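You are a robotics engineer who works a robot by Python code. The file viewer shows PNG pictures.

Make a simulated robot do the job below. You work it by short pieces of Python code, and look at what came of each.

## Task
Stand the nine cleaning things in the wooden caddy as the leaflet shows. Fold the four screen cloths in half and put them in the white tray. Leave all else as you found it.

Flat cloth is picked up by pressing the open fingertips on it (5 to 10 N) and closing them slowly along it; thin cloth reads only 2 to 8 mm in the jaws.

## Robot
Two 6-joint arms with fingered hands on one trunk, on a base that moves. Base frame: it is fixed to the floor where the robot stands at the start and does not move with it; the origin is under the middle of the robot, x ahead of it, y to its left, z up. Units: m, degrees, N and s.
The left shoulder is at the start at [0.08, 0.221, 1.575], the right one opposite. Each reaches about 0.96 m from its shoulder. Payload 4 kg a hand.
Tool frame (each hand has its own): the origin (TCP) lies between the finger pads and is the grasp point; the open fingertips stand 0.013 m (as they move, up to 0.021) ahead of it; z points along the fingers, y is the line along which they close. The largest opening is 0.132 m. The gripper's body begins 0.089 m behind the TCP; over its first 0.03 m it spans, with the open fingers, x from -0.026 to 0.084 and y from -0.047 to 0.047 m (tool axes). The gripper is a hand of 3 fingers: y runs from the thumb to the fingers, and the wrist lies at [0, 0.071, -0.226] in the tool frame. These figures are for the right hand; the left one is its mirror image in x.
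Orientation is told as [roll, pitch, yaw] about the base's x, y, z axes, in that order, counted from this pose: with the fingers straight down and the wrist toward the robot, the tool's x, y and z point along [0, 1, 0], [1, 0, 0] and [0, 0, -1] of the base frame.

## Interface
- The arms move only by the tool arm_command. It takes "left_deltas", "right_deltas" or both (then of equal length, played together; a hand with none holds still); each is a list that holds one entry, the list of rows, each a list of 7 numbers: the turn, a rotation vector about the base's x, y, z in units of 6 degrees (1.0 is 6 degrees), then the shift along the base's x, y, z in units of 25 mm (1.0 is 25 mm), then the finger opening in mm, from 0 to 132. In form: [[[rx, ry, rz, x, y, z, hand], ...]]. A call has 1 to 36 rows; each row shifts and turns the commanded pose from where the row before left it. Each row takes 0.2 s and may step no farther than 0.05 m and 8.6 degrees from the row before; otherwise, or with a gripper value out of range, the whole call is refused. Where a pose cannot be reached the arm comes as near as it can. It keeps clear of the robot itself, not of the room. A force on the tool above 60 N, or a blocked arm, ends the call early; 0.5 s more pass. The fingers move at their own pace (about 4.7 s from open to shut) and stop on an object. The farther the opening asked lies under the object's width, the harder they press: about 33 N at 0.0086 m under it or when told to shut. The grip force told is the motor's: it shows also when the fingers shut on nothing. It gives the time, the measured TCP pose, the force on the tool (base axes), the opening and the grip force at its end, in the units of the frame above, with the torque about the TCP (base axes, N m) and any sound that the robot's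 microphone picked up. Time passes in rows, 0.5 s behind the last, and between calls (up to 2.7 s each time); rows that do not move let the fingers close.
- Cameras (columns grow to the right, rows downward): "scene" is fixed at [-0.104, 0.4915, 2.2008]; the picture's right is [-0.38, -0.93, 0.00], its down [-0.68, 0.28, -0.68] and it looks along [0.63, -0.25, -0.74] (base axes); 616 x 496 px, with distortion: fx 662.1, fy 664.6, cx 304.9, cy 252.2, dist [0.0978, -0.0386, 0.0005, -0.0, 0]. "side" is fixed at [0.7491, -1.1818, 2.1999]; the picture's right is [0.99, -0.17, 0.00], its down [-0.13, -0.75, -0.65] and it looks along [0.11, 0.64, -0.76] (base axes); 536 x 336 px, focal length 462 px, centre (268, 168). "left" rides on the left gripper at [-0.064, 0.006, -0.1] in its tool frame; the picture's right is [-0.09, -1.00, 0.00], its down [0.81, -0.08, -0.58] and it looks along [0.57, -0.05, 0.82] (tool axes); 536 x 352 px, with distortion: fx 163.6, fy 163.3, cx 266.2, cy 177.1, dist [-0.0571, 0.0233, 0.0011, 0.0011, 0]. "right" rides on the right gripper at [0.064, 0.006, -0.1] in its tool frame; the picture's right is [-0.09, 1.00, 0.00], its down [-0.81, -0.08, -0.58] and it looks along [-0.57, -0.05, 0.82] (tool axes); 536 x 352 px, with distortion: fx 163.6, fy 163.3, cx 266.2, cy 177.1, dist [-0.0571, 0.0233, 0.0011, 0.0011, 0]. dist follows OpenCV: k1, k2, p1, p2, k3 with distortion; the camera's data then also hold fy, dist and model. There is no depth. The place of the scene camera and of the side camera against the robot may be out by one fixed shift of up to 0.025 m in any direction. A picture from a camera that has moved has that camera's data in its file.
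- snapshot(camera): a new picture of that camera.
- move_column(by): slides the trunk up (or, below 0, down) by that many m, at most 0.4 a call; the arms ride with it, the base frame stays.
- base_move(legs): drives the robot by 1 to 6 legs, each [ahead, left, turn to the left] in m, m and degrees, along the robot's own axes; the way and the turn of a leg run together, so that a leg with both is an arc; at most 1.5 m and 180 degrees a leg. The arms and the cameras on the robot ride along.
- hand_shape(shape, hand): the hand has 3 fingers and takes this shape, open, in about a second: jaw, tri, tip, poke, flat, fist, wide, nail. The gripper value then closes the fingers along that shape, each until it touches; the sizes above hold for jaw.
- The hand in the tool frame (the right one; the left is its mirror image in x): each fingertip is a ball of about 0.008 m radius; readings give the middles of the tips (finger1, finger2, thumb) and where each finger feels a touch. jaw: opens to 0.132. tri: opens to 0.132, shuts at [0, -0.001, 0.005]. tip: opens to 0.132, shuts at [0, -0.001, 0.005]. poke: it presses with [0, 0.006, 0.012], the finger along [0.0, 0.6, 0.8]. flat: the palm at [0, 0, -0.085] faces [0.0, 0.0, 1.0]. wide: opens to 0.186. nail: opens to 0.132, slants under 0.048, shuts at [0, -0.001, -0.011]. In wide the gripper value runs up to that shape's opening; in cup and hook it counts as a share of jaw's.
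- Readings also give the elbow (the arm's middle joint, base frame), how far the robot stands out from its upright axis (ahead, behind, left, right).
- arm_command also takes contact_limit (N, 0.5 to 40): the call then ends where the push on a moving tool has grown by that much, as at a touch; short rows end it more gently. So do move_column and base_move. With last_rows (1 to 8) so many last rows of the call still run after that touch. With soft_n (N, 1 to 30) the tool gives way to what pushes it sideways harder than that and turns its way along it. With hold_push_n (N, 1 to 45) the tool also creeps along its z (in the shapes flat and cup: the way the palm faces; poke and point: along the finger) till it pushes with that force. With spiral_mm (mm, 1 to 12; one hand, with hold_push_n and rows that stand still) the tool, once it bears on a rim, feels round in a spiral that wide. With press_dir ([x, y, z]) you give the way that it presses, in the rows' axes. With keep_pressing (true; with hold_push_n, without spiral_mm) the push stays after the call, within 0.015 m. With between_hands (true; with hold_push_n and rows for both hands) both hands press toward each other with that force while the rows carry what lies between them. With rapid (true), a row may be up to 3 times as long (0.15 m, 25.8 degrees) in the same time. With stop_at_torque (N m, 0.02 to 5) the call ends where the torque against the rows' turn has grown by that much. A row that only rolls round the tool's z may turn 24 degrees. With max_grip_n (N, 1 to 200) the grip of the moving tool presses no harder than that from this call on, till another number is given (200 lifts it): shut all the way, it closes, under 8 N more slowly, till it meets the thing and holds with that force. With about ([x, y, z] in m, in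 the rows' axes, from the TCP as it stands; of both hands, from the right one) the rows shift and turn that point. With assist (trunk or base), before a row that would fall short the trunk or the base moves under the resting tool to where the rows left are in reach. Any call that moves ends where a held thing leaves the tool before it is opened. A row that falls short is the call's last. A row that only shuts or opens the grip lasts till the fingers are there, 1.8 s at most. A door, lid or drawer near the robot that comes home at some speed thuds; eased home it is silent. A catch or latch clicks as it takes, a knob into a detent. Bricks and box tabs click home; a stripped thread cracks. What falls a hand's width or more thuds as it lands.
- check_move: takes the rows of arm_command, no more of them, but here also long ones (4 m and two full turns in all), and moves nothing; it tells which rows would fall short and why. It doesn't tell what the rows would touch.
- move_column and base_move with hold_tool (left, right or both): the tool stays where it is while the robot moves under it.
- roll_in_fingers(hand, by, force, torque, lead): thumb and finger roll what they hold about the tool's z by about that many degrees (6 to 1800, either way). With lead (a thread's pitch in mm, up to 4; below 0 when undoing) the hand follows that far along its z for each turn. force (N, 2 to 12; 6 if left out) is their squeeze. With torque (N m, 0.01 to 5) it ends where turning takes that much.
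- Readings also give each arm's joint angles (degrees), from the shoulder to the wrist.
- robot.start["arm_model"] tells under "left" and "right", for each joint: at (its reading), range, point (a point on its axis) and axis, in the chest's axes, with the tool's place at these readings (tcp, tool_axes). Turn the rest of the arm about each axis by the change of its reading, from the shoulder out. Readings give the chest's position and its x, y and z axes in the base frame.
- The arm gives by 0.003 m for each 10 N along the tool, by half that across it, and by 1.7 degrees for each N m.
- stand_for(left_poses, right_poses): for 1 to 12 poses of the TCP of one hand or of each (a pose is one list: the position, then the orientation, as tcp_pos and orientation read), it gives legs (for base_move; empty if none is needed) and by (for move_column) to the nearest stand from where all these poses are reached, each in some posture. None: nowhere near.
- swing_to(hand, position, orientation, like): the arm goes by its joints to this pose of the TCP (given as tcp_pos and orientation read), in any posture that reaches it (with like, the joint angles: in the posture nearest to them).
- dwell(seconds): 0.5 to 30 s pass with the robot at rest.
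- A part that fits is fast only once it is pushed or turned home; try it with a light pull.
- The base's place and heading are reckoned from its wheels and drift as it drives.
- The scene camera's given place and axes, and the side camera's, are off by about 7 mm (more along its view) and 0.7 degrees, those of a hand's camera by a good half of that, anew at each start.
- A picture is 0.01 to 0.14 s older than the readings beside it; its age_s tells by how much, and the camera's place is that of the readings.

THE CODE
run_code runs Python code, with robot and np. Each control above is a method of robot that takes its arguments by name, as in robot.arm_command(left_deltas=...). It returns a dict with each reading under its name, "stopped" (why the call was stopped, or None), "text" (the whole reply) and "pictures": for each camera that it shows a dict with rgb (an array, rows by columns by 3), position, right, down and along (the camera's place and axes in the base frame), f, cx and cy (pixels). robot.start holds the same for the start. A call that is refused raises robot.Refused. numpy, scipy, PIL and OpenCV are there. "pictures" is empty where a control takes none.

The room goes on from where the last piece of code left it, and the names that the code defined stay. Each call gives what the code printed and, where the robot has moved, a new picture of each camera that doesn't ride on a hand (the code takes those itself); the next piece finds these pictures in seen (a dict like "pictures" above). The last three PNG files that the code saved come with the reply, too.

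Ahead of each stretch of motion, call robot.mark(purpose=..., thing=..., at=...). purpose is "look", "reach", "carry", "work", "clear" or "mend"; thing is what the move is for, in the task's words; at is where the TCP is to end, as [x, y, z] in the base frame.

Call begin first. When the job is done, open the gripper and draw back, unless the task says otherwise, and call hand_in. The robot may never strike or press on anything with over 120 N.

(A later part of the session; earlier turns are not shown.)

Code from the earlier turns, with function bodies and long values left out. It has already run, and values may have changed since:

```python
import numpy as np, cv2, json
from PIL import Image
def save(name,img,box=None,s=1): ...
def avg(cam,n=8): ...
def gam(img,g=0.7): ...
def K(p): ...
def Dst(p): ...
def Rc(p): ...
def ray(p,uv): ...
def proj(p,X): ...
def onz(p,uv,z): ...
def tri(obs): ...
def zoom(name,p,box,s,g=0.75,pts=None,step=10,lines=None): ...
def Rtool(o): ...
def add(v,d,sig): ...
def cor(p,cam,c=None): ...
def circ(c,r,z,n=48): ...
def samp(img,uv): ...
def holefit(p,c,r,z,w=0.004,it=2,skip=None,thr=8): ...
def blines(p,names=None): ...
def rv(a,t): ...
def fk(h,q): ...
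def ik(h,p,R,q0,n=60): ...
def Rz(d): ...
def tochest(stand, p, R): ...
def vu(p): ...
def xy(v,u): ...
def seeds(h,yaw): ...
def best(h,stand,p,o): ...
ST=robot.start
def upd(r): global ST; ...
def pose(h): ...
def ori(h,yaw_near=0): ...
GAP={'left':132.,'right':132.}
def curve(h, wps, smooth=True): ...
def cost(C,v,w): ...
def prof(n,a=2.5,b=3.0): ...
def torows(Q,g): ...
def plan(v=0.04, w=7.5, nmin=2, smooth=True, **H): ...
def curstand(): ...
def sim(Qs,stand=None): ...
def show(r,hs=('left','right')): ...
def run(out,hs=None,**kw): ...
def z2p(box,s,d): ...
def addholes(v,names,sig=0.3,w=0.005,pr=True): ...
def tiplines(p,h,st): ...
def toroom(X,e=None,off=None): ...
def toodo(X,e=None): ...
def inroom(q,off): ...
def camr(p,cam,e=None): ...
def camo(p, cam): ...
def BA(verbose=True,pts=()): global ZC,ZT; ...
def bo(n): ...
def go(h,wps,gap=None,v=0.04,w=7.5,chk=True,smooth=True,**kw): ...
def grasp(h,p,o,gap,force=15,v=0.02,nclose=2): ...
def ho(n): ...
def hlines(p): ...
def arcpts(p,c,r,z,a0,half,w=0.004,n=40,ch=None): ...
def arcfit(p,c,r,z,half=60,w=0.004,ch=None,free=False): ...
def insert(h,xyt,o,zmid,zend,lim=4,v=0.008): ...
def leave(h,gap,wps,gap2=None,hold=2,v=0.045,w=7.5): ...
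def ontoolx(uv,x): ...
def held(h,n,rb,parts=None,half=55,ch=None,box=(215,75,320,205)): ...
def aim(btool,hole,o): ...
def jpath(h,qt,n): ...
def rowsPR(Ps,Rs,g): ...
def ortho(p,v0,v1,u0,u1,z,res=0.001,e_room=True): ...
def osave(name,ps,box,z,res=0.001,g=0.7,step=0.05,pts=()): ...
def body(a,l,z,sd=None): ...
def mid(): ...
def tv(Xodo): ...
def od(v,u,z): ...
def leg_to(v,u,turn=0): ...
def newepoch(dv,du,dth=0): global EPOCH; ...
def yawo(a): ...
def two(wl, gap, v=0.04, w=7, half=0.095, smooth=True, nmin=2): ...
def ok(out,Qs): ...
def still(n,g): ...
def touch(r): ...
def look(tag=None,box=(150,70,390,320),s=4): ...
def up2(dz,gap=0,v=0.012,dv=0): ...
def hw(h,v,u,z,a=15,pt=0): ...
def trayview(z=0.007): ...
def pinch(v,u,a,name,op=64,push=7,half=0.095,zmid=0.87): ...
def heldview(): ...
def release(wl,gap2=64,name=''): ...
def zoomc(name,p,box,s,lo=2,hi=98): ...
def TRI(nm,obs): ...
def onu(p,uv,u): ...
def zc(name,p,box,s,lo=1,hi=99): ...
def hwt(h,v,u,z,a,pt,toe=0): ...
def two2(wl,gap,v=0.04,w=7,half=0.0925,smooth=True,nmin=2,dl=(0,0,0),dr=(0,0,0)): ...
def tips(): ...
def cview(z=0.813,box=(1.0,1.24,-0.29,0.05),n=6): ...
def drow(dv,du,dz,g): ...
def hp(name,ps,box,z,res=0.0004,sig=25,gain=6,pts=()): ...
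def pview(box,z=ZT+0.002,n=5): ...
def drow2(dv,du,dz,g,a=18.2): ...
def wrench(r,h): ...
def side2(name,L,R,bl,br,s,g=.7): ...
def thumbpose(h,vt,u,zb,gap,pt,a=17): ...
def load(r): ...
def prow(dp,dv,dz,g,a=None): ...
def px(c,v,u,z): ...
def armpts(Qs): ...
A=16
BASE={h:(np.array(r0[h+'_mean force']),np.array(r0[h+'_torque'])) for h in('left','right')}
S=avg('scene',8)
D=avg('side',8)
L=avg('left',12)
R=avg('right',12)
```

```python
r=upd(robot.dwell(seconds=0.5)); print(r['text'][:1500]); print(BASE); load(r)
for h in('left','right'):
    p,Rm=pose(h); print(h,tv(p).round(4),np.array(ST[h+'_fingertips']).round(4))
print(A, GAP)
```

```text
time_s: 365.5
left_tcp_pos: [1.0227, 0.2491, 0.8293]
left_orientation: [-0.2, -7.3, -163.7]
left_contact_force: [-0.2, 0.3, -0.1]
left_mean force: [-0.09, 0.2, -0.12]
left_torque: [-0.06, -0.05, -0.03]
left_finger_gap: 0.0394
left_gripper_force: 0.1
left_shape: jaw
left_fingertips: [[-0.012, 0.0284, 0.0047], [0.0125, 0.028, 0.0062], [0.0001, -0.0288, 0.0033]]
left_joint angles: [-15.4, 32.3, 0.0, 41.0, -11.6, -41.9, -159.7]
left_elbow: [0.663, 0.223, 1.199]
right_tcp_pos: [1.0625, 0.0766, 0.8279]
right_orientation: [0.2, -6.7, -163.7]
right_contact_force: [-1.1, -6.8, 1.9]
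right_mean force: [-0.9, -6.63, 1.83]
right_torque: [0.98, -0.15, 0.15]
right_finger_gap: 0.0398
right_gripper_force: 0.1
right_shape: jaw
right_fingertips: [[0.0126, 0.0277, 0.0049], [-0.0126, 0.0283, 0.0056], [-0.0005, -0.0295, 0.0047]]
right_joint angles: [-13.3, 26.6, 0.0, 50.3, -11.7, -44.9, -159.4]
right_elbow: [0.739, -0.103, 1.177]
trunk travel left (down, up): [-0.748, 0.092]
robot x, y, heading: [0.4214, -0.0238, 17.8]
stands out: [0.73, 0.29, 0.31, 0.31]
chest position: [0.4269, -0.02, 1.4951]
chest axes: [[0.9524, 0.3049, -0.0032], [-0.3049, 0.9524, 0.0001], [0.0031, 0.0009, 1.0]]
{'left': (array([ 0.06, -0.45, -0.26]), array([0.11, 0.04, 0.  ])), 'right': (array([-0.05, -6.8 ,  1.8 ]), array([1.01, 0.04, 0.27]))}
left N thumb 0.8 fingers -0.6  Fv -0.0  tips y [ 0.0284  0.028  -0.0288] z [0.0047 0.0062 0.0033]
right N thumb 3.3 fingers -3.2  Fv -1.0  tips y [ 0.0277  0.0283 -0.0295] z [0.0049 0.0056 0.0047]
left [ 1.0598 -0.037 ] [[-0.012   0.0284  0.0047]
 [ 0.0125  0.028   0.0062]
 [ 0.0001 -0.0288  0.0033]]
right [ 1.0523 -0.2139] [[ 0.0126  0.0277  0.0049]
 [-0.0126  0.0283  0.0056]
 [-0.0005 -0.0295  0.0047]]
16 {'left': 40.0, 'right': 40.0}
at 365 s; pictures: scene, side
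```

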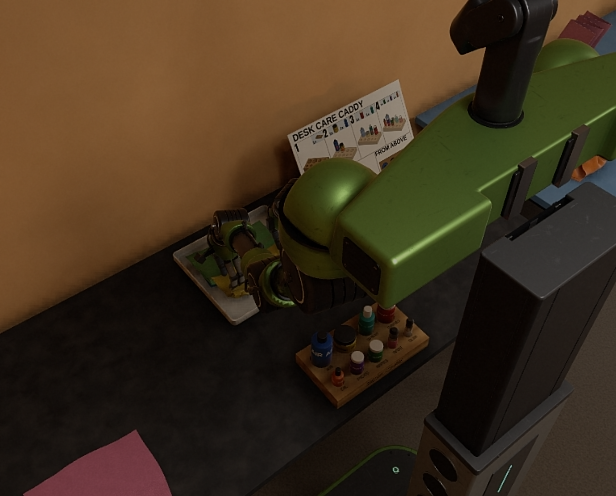

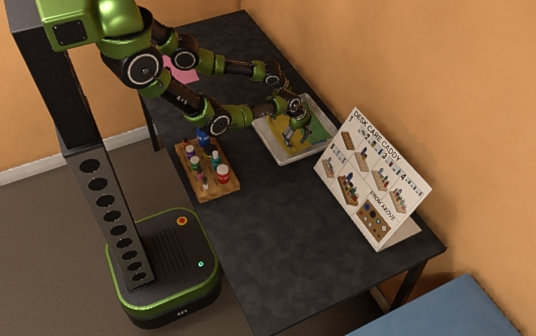

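```python
BASE={h:(np.array(r[h+'_mean force']),np.array(r[h+'_torque'])) for h in('left','right')}
def fingerpose(h,vf,u,zb,gap,pt,a=16):
    y=gap/2000+0.008; p=np.radians(pt)
    return hwt(h,vf+y*np.cos(p)-0.0053*np.sin(p),u,zb+0.008+0.0053*np.cos(p)+y*np.sin(p),a,pt,0)
def tipsQ(h,Q,gaps):
    o=[]
    for x,g in zip(Q,gaps):
        Rm=Rtool(x[3:]); f=x[:3]+Rm@np.array([0,g/2000+.008,.0053]); t=x[:3]+Rm@np.array([0,-g/2000-.009,.0043])
        o.append([tv(f)[0],f[2]-.008,tv(t)[0],t[2]-.008])
    return np.array(o)
wl=[fingerpose('left',1.027,-0.037,0.819,40,0),fingerpose('left',1.012,-0.037,0.8165,40,5),fingerpose('left',1.005,-0.037,0.8095,40,8)]
wr=[thumbpose('right',1.080,-0.214,0.8135,48,-3,16),thumbpose('right',1.080,-0.214,0.8125,48,2.6,16)]
out,Qs=plan(v=0.006,w=2.5,nmin=8,left=(wl,40),right=(wr,48))
n=len(out['left_deltas'][0]); print(n)
print(np.hstack([tipsQ('left',Qs['left'],[40]*(n+1)),tipsQ('right',Qs['right'],[40]+[48]*n)]).round(4))
sim(Qs); ok(out,Qs)
```

```text
10
[[1.0313 0.8196 1.088  0.8134 1.0238 0.8179 1.0806 0.8122]
 [1.0313 0.8197 1.088  0.8141 1.0192 0.8182 1.0839 0.812 ]
 [1.0309 0.8198 1.0878 0.8158 1.0176 0.8176 1.0824 0.8124]
 [1.0295 0.8197 1.0865 0.8181 1.0159 0.8168 1.0808 0.813 ]
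 [1.0273 0.8191 1.0843 0.8199 1.015  0.8159 1.08   0.8135]
 [1.0227 0.8181 1.0796 0.821  1.015  0.8149 1.0799 0.8138]
 [1.0172 0.8173 1.074  0.8217 1.0149 0.8134 1.0799 0.8137]
 [1.0118 0.8164 1.0685 0.8225 1.015  0.8117 1.0799 0.8134]
 [1.0077 0.8133 1.0642 0.821  1.015  0.8101 1.08   0.813 ]
 [1.0058 0.8106 1.0621 0.8192 1.0151 0.809  1.08   0.8126]
 [1.005  0.8095 1.0613 0.8184 1.0151 0.8086 1.08   0.8125]]
left rows 10 min margin 13 at 0 max err 0.0000 elbow z 1.15 q end [ -18.   16.   62.  -22.  -33. -150.]
right rows 10 min margin 13 at 0 max err 0.0001 elbow z 1.16 q end [ -14.   20.   57.  -18.  -37. -154.]
at 365 s; pictures: scene, side
```

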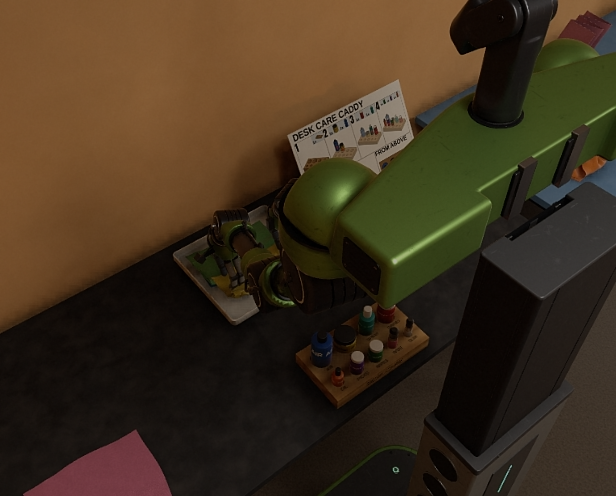

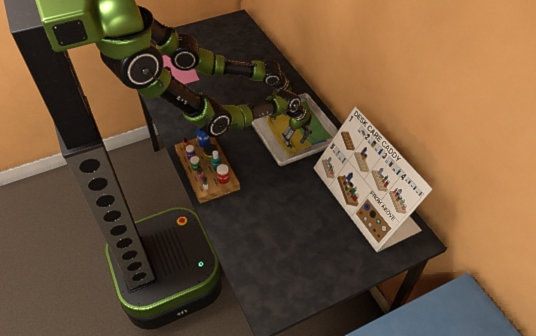

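```python
rows=out['right_deltas'][0]
for i,rw in enumerate(rows): rw[6]=40. if i<1 else (44. if i<2 else 48.)
out['left_deltas'][0]+=still(3,40); out['right_deltas'][0]+=still(3,48)
robot.mark(purpose='work',thing='yellow screen cloth',at=[*map(float,od(1.047,-0.214,0.823))])
r=run(out); load(r); print(tips())
L=avg('left',6); R=avg('right',6)
side2('b.png',L,R,(130,40,400,300),(136,40,406,300),3)
osave('a.png',[camr(L,'left'),camr(R,'right')],(0.96,1.14,-0.29,0.05),0.809,res=0.0004,g=0.6,pts=tips()[:,:2],step=0.02)
```

```text
t 368.1 stopped None base [0.4214, -0.0238, 17.8] chest z 1.4951
  left [0.9953, 0.2415, 0.8269] [0.2, 8.1, -163.4] F [0.5, -0.3, 1.1] T [0.04, 0.06, 0.03] gap 0.0394 grip 0.1 q [-17.9, 15.2, 0.0, 64.0, -22.2, -34.1, -149.9]
  right [1.0568, 0.075, 0.8232] [-0.1, 2.4, -163.4] F [0.4, -6.1, 2.0] T [0.88, 0.14, 0.27] gap 0.048 grip 0.0 q [-14.4, 19.1, 0.0, 59.3, -17.0, -38.1, -154.9]
left N thumb -0.8 fingers 2.1  Fv 0.4  tips y [ 0.0284  0.0282 -0.0288] z [0.0047 0.0053 0.0033]
right N thumb -4.9 fingers 5.1  Fv 1.4  tips y [ 0.0319  0.0321 -0.0328] z [0.0047 0.0043 0.0044]
[[ 1.004 -0.026  0.81 ]
 [ 1.004 -0.05   0.81 ]
 [ 1.06  -0.037  0.82 ]
 [ 1.015 -0.226  0.809]
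 [ 1.014 -0.202  0.81 ]
 [ 1.079 -0.213  0.812]]
at 368 s; pictures: scene, side, b.png, a.png
```

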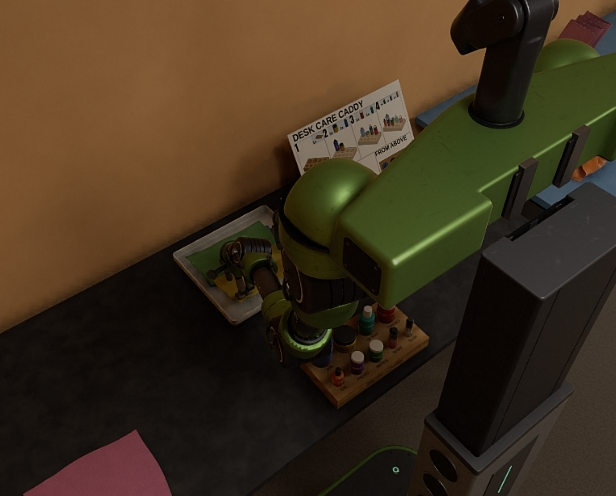

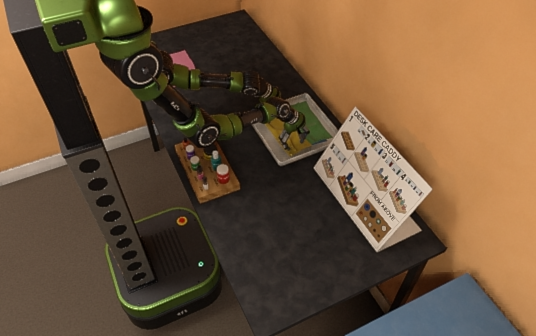

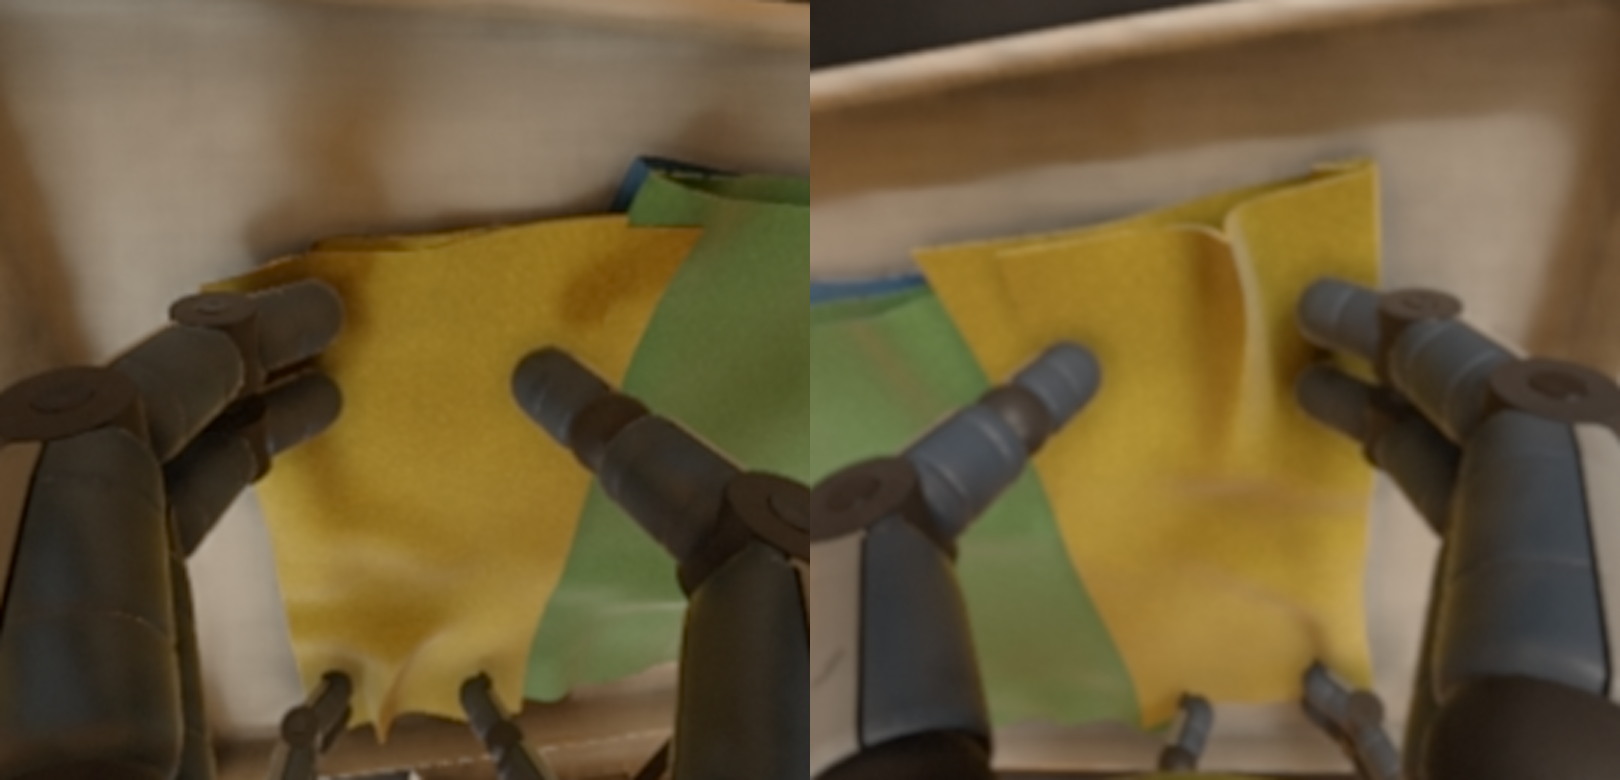

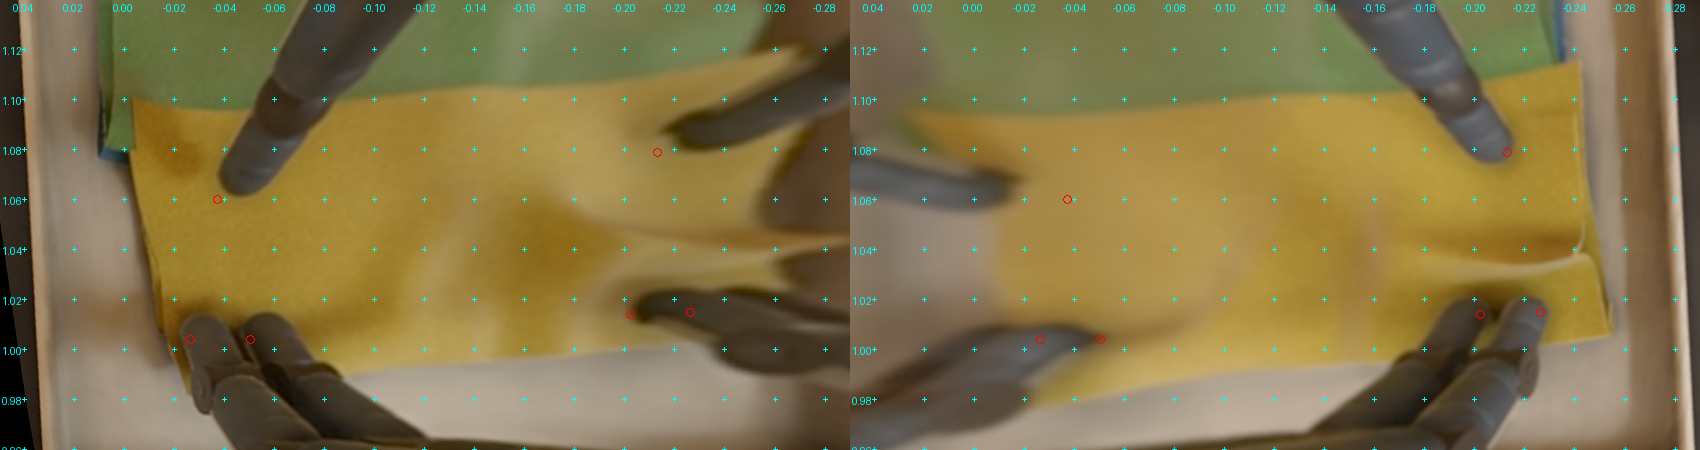

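```python
BASE['right']=(np.array(r['right_mean force']),np.array(r['right_torque']))
r=run({'right_deltas':[[drow(0,0,-0.0013,48)]+still(3,48)]}); load(r); print(tips()); print({k:v for k,v in r.items() if 'touch' in k})
```

```text
t 369.0 stopped None base [0.4214, -0.0238, 17.8] chest z 1.4951
  right [1.0574, 0.0745, 0.8227] [-0.1, 2.4, -163.4] F [0.1, -6.2, 2.4] T [0.92, 0.11, 0.3] gap 0.0482 grip 0.1 q [-14.3, 19.2, 0.0, 59.0, -16.9, -37.9, -154.9]
left N thumb -0.6 fingers 2.0  Fv 0.5  tips y [ 0.0284  0.0282 -0.0288] z [0.0047 0.0053 0.0033]
right N thumb 1.0 fingers -0.4  Fv -0.4  tips y [ 0.0319  0.0321 -0.0328] z [0.0047 0.0043 0.0044]
[[ 1.003 -0.026  0.81 ]
 [ 1.004 -0.05   0.81 ]
 [ 1.06  -0.037  0.819]
 [ 1.015 -0.227  0.809]
 [ 1.015 -0.203  0.809]
 [ 1.08  -0.214  0.812]]
{}
at 369 s; pictures: scene, side
```

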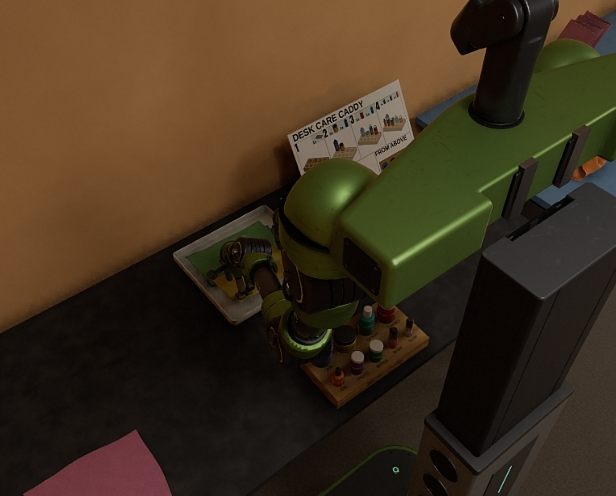

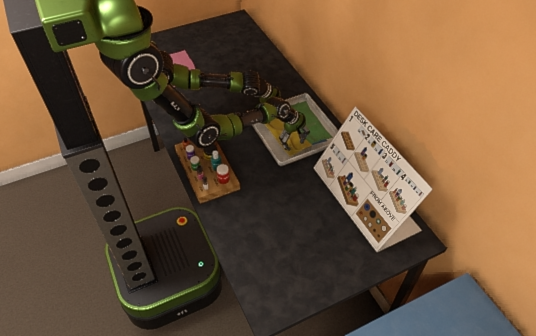

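```python
r=run({'right_deltas':[[prow(0.5,0,-0.0018,48)]+still(3,48)]}); o=load(r); print(tips())
```

```text
t 369.9 stopped None base [0.4214, -0.0238, 17.7] chest z 1.4952
  right [1.0576, 0.0751, 0.8219] [-0.1, 3.0, -163.4] F [-0.3, -7.2, 5.3] T [0.9, 0.17, 0.31] gap 0.0485 grip 0.0 q [-14.4, 19.0, 0.0, 59.0, -17.5, -37.1, -154.4]
left N thumb -0.4 fingers 1.0  Fv 0.3  tips y [ 0.0284  0.0282 -0.0288] z [0.0047 0.0053 0.0033]
right N thumb 1.6 fingers 1.9  Fv -1.1  tips y [ 0.0319  0.0321 -0.0328] z [0.0047 0.0043 0.0044]
[[ 1.003 -0.026  0.81 ]
 [ 1.004 -0.05   0.81 ]
 [ 1.06  -0.037  0.82 ]
 [ 1.016 -0.226  0.808]
 [ 1.015 -0.202  0.808]
 [ 1.08  -0.213  0.811]]
at 370 s; pictures: scene, side
```

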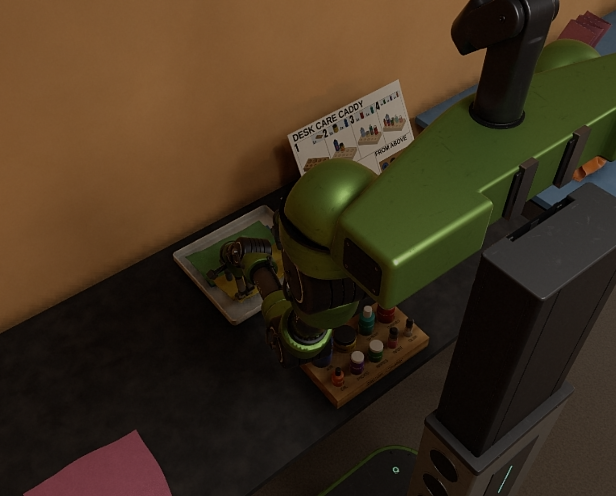

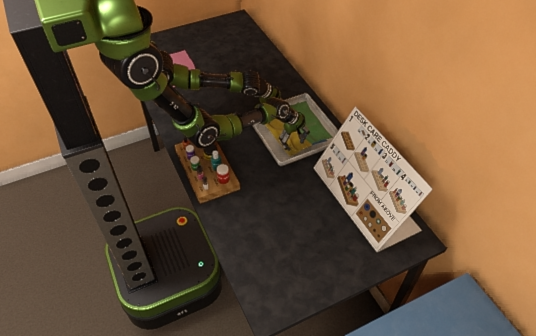

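```python
rows=[drow2(0.0019,0,0.00005,48+3.7*(i+1),16) for i in range(6)]+still(3,70.2)
robot.mark(purpose='work',thing='yellow screen cloth',at=[*map(float,od(1.059,-0.214,0.822))])
r=run({'right_deltas':[rows]}); o=load(r); print(tips())
L=avg('left',6); R=avg('right',6)
side2('b.png',L,R,(130,40,400,300),(136,40,406,300),3)
osave('a.png',[camr(L,'left'),camr(R,'right')],(0.96,1.24,-0.29,0.05),0.809,res=0.0004,g=0.6,pts=tips()[:,:2],step=0.02)
```

```text
t 372.3 stopped None base [0.4214, -0.0238, 17.8] chest z 1.4951
  right [1.0676, 0.0777, 0.8214] [-0.2, 3.0, -163.4] F [-0.7, -6.5, 1.9] T [0.93, -0.03, 0.32] gap 0.0372 grip 1.4 q [-14.0, 21.0, 0.0, 56.0, -17.5, -36.0, -154.4]
left N thumb 0.7 fingers -0.4  Fv -0.2  tips y [ 0.0284  0.0282 -0.0288] z [0.0047 0.0053 0.0033]
right N thumb 4.0 fingers -3.8  Fv -1.3  tips y [ 0.0234  0.0254 -0.0251] z [0.0036 0.0031 0.0028]
[[ 1.003 -0.026  0.81 ]
 [ 1.004 -0.05   0.81 ]
 [ 1.06  -0.037  0.819]
 [ 1.035 -0.227  0.809]
 [ 1.032 -0.203  0.809]
 [ 1.083 -0.215  0.812]]
at 372 s; pictures: scene, side, b.png, a.png
```

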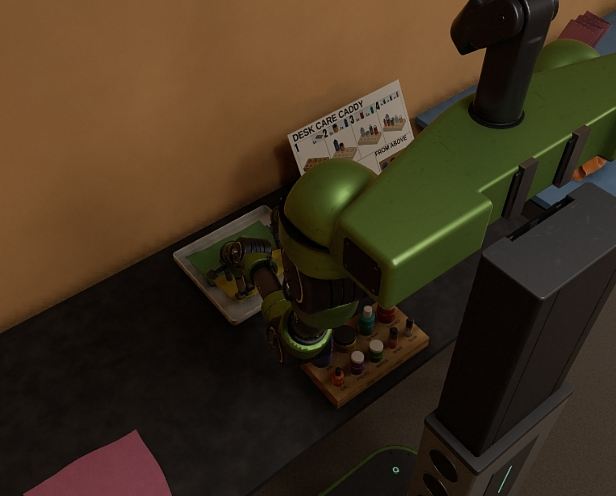

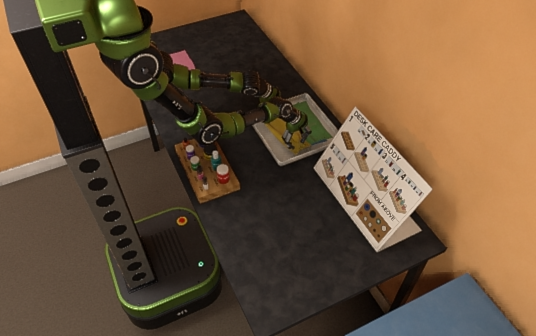

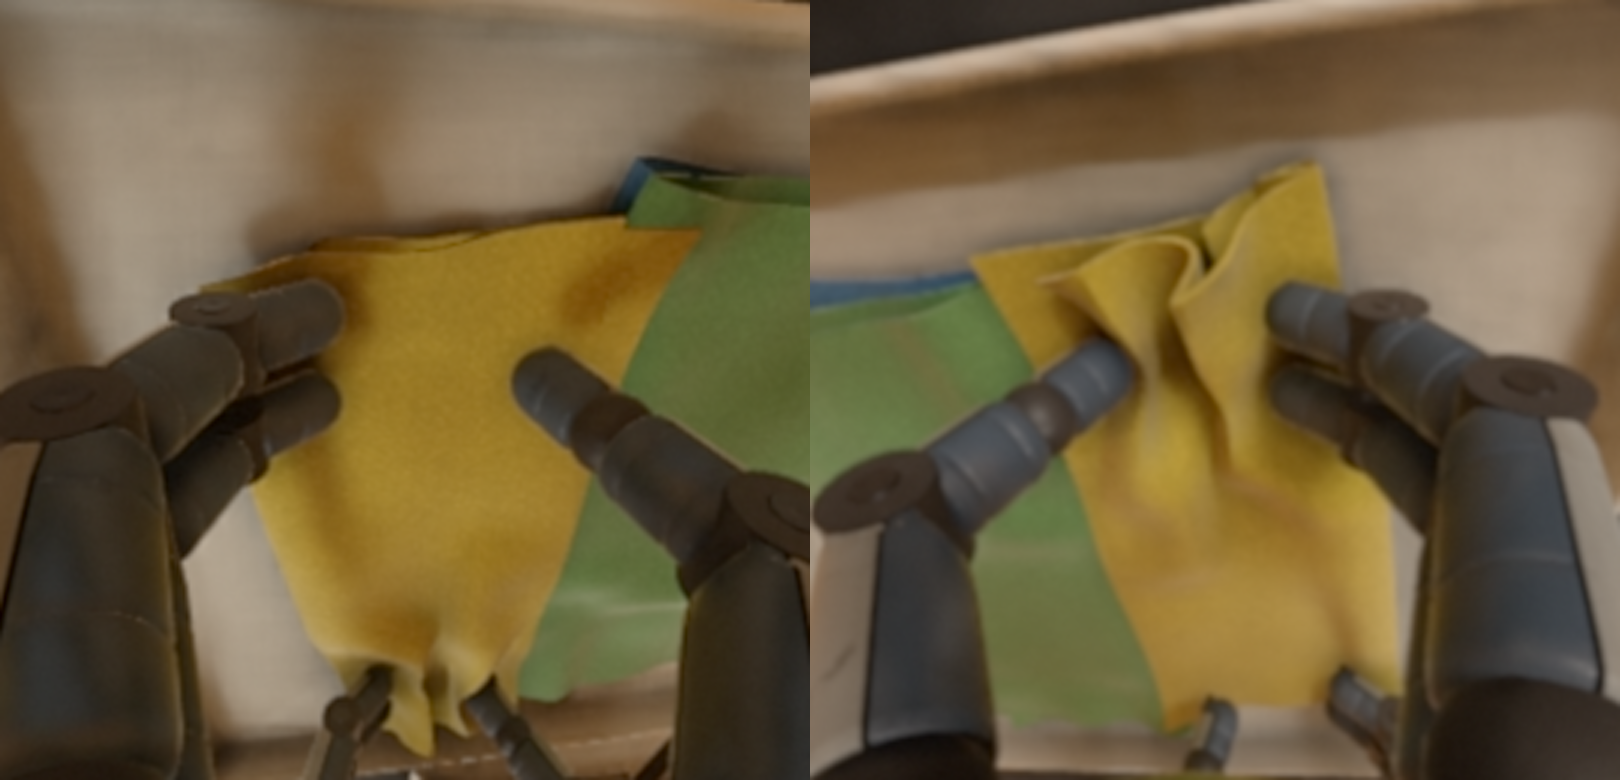

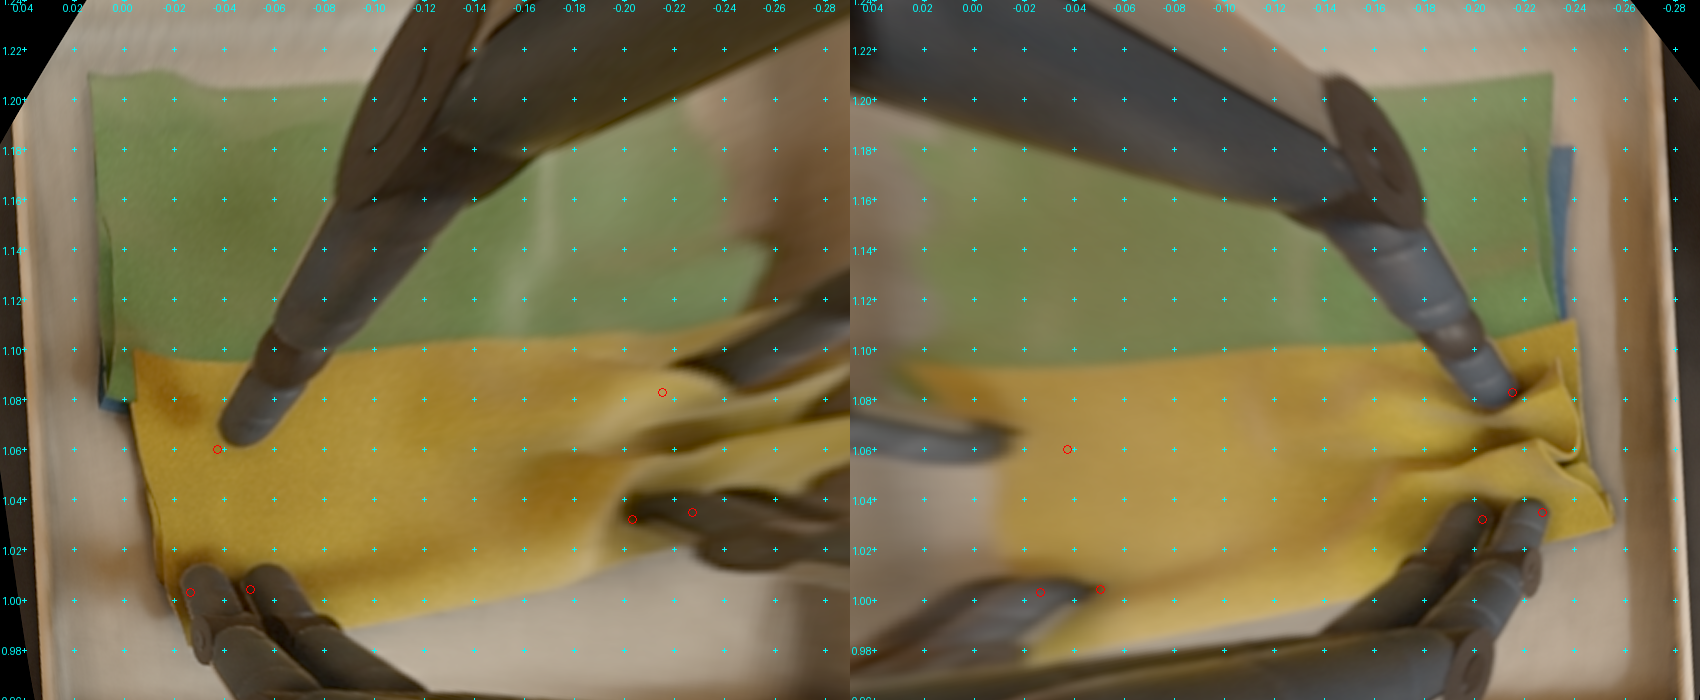

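```python
print(np.array(rows).round(3)); print(r['text'])
p=robot.snapshot(camera='right'); print({k:v for k,v in p.items() if k!='pictures'})
```

```text
[[ 0.     0.     0.     0.073  0.021  0.002 51.7  ]
 [ 0.     0.     0.     0.073  0.021  0.002 55.4  ]
 [ 0.     0.     0.     0.073  0.021  0.002 59.1  ]
 [ 0.     0.     0.     0.073  0.021  0.002 62.8  ]
 [ 0.     0.     0.     0.073  0.021  0.002 66.5  ]
 [ 0.     0.     0.     0.073  0.021  0.002 70.2  ]
 [ 0.     0.     0.     0.     0.     0.    70.2  ]
 [ 0.     0.     0.     0.     0.     0.    70.2  ]
 [ 0.     0.     0.     0.     0.     0.    70.2  ]]
time_s: 372.3
left_tcp_pos: [0.9951, 0.2415, 0.8267]
left_orientation: [0.2, 8.1, -163.4]
left_contact_force: [-0.1, -0.6, 0.2]
left_mean force: [-0.18, -0.51, 0.4]
left_torque: [0.07, -0.04, 0.03]
left_finger_gap: 0.0401
left_gripper_force: 0.1
left_shape: jaw
left_fingertips: [[-0.012, 0.0284, 0.0047], [0.0121, 0.0282, 0.0053], [0.0001, -0.0288, 0.0033]]
left_joint angles: [-17.9, 15.2, 0.0, 64.0, -22.2, -34.1, -149.9]
left_elbow: [0.566, 0.213, 1.143]
right_tcp_pos: [1.0676, 0.0777, 0.8214]
right_orientation: [-0.2, 3.0, -163.4]
right_contact_force: [-0.7, -6.5, 1.9]
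right_mean force: [-0.37, -6.52, 2.73]
right_torque: [0.93, -0.03, 0.32]
right_finger_gap: 0.0372
right_gripper_force: 1.4
right_shape: jaw
right_fingertips: [[0.0121, 0.0234, 0.0036], [-0.0119, 0.0254, 0.0031], [0.0011, -0.0251, 0.0028]]
right_joint angles: [-14.0, 21.0, 0.0, 56.0, -17.5, -36.0, -154.4]
right_elbow: [0.71, -0.118, 1.159]
right joints allow a turn about the tool's z of: [70.0, -10.0]
trunk travel left (down, up): [-0.748, 0.092]
robot x, y, heading: [0.4214, -0.0238, 17.8]
stands out: [0.71, 0.29, 0.31, 0.31]
chest position: [0.426, -0.0203, 1.4951]
chest axes: [[0.9524, 0.3049, -0.0026], [-0.3049, 0.9524, 0.0], [0.0025, 0.0008, 1.0]]
{'stopped': None, 'text': 'taken', 'taken': ''}
at 372 s; pictures: none, as the robot has not moved
```

```python
r=upd(robot.dwell(seconds=0.5)); show(r); load(r); print(tips()); print({k:v for k,v in r.items() if 'touch' in k})
L=avg('left',6); R=avg('right',6)
side2('b.png',L,R,(130,40,400,300),(136,40,406,300),3)
zc('a.png',R,(165,75,335,190),9)
```

```text
t 372.9 stopped None base [0.4214, -0.0238, 17.8] chest z 1.4951
  left [0.9952, 0.2415, 0.8267] [0.2, 8.1, -163.4] F [-0.4, -0.5, 0.7] T [0.06, -0.06, 0.02] gap 0.0401 grip 0.0 q [-17.9, 15.2, 0.0, 63.9, -22.2, -34.1, -149.9]
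  right [1.0678, 0.0778, 0.8217] [-0.2, 3.0, -163.4] F [-0.1, -6.4, 2.9] T [0.9, 0.07, 0.3] gap 0.0355 grip 0.9 q [-14.0, 21.0, 0.0, 56.0, -17.5, -36.1, -154.4]
left N thumb 1.3 fingers -0.5  Fv -0.5  tips y [ 0.0284  0.0282 -0.0288] z [0.0047 0.0053 0.0033]
right N thumb 2.2 fingers -1.0  Fv -0.7  tips y [ 0.0245  0.0242 -0.0259] z [0.0045 0.0052 0.0031]
[[ 1.004 -0.026  0.81 ]
 [ 1.004 -0.05   0.81 ]
 [ 1.06  -0.037  0.819]
 [ 1.034 -0.226  0.808]
 [ 1.034 -0.202  0.807]
 [ 1.084 -0.214  0.812]]
{}
at 373 s; pictures: scene, side, b.png, a.png
```

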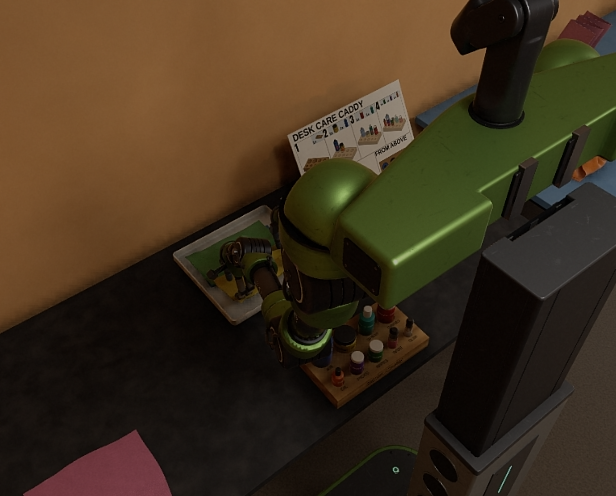

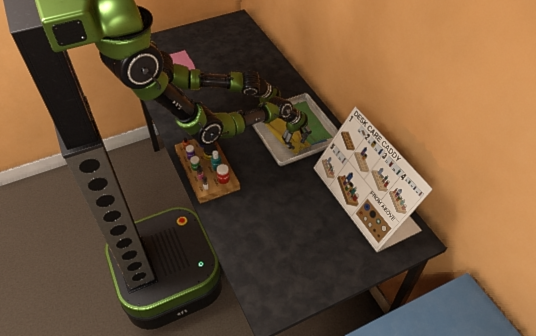

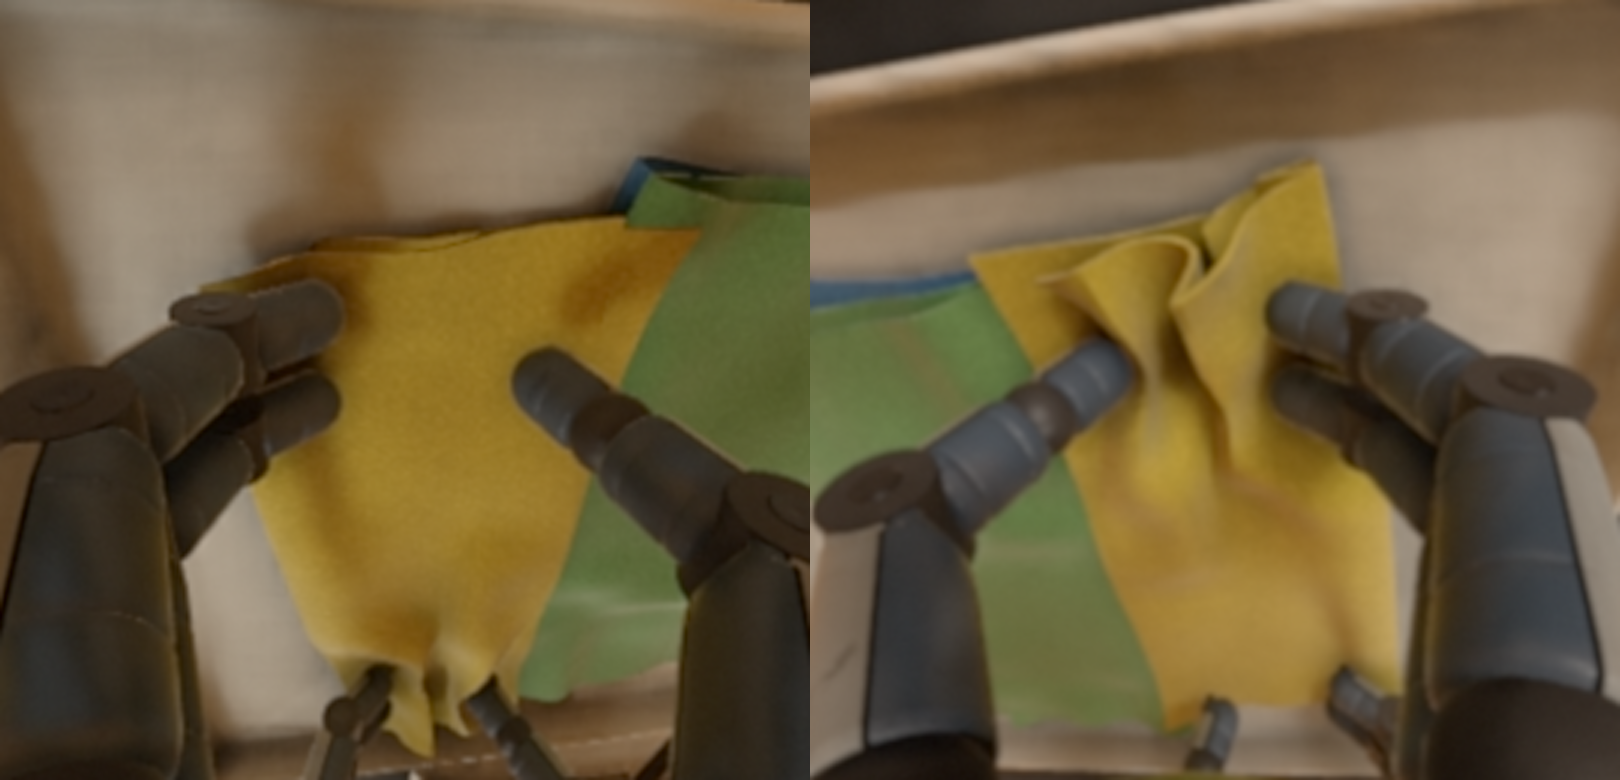

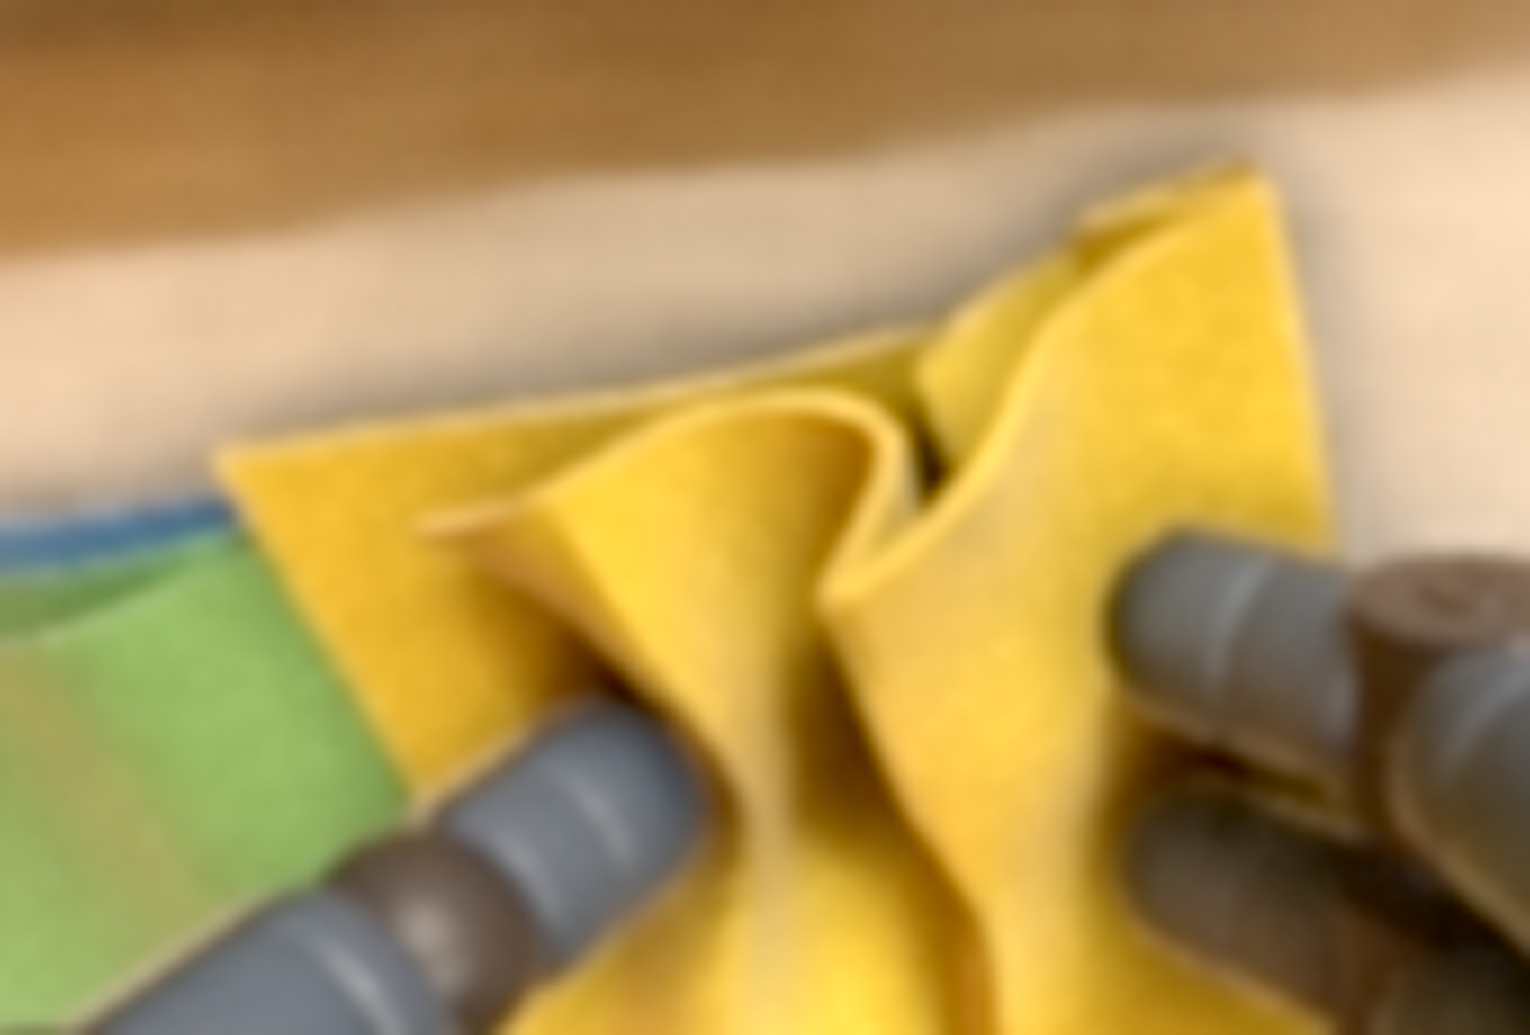

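```python
rows=[prow(1.5,0.0003,-0.0016,70.2)]
rows+=[drow2(-0.0028,0,0.0002,110,16) for i in range(7)]
rows+=[drow2(0.001,0,0.008,110,16),drow2(0.002,0,0.012,110,16),drow2(0.002,0,0.008,80,16)]
robot.mark(purpose='mend',thing='yellow screen cloth',at=[*map(float,od(1.044,-0.214,0.849))])
r=run({'right_deltas':[rows]}); o=load(r); print(tips())
L=avg('left',6); R=avg('right',6)
side2('b.png',L,R,(130,40,400,300),(136,40,406,300),3)
osave('a.png',[camr(L,'left'),camr(R,'right')],(0.96,1.24,-0.29,0.05),0.809,res=0.0004,g=0.6,pts=tips()[:,:2],step=0.02)
```

```text
t 375.7 stopped None base [0.4214, -0.0238, 17.8] chest z 1.4951
  right [1.0542, 0.0736, 0.8491] [0.0, 4.3, -163.4] F [-0.1, -6.6, 1.0] T [0.95, 0.04, 0.31] gap 0.0763 grip 0.1 q [-14.7, 16.1, 0.0, 67.7, -16.7, -41.7, -155.9]
left N thumb 0.2 fingers -0.0  Fv -0.3  tips y [ 0.0284  0.0282 -0.0288] z [0.0047 0.0053 0.0033]
right N thumb 1.0 fingers -1.7  Fv -0.7  tips y [ 0.0467  0.0486 -0.0445] z [0.0046 0.005  0.0041]
[[ 1.004 -0.025  0.81 ]
 [ 1.005 -0.05   0.81 ]
 [ 1.061 -0.036  0.819]
 [ 0.998 -0.228  0.833]
 [ 0.995 -0.203  0.832]
 [ 1.088 -0.214  0.84 ]]
at 376 s; pictures: scene, side, b.png, a.png
```

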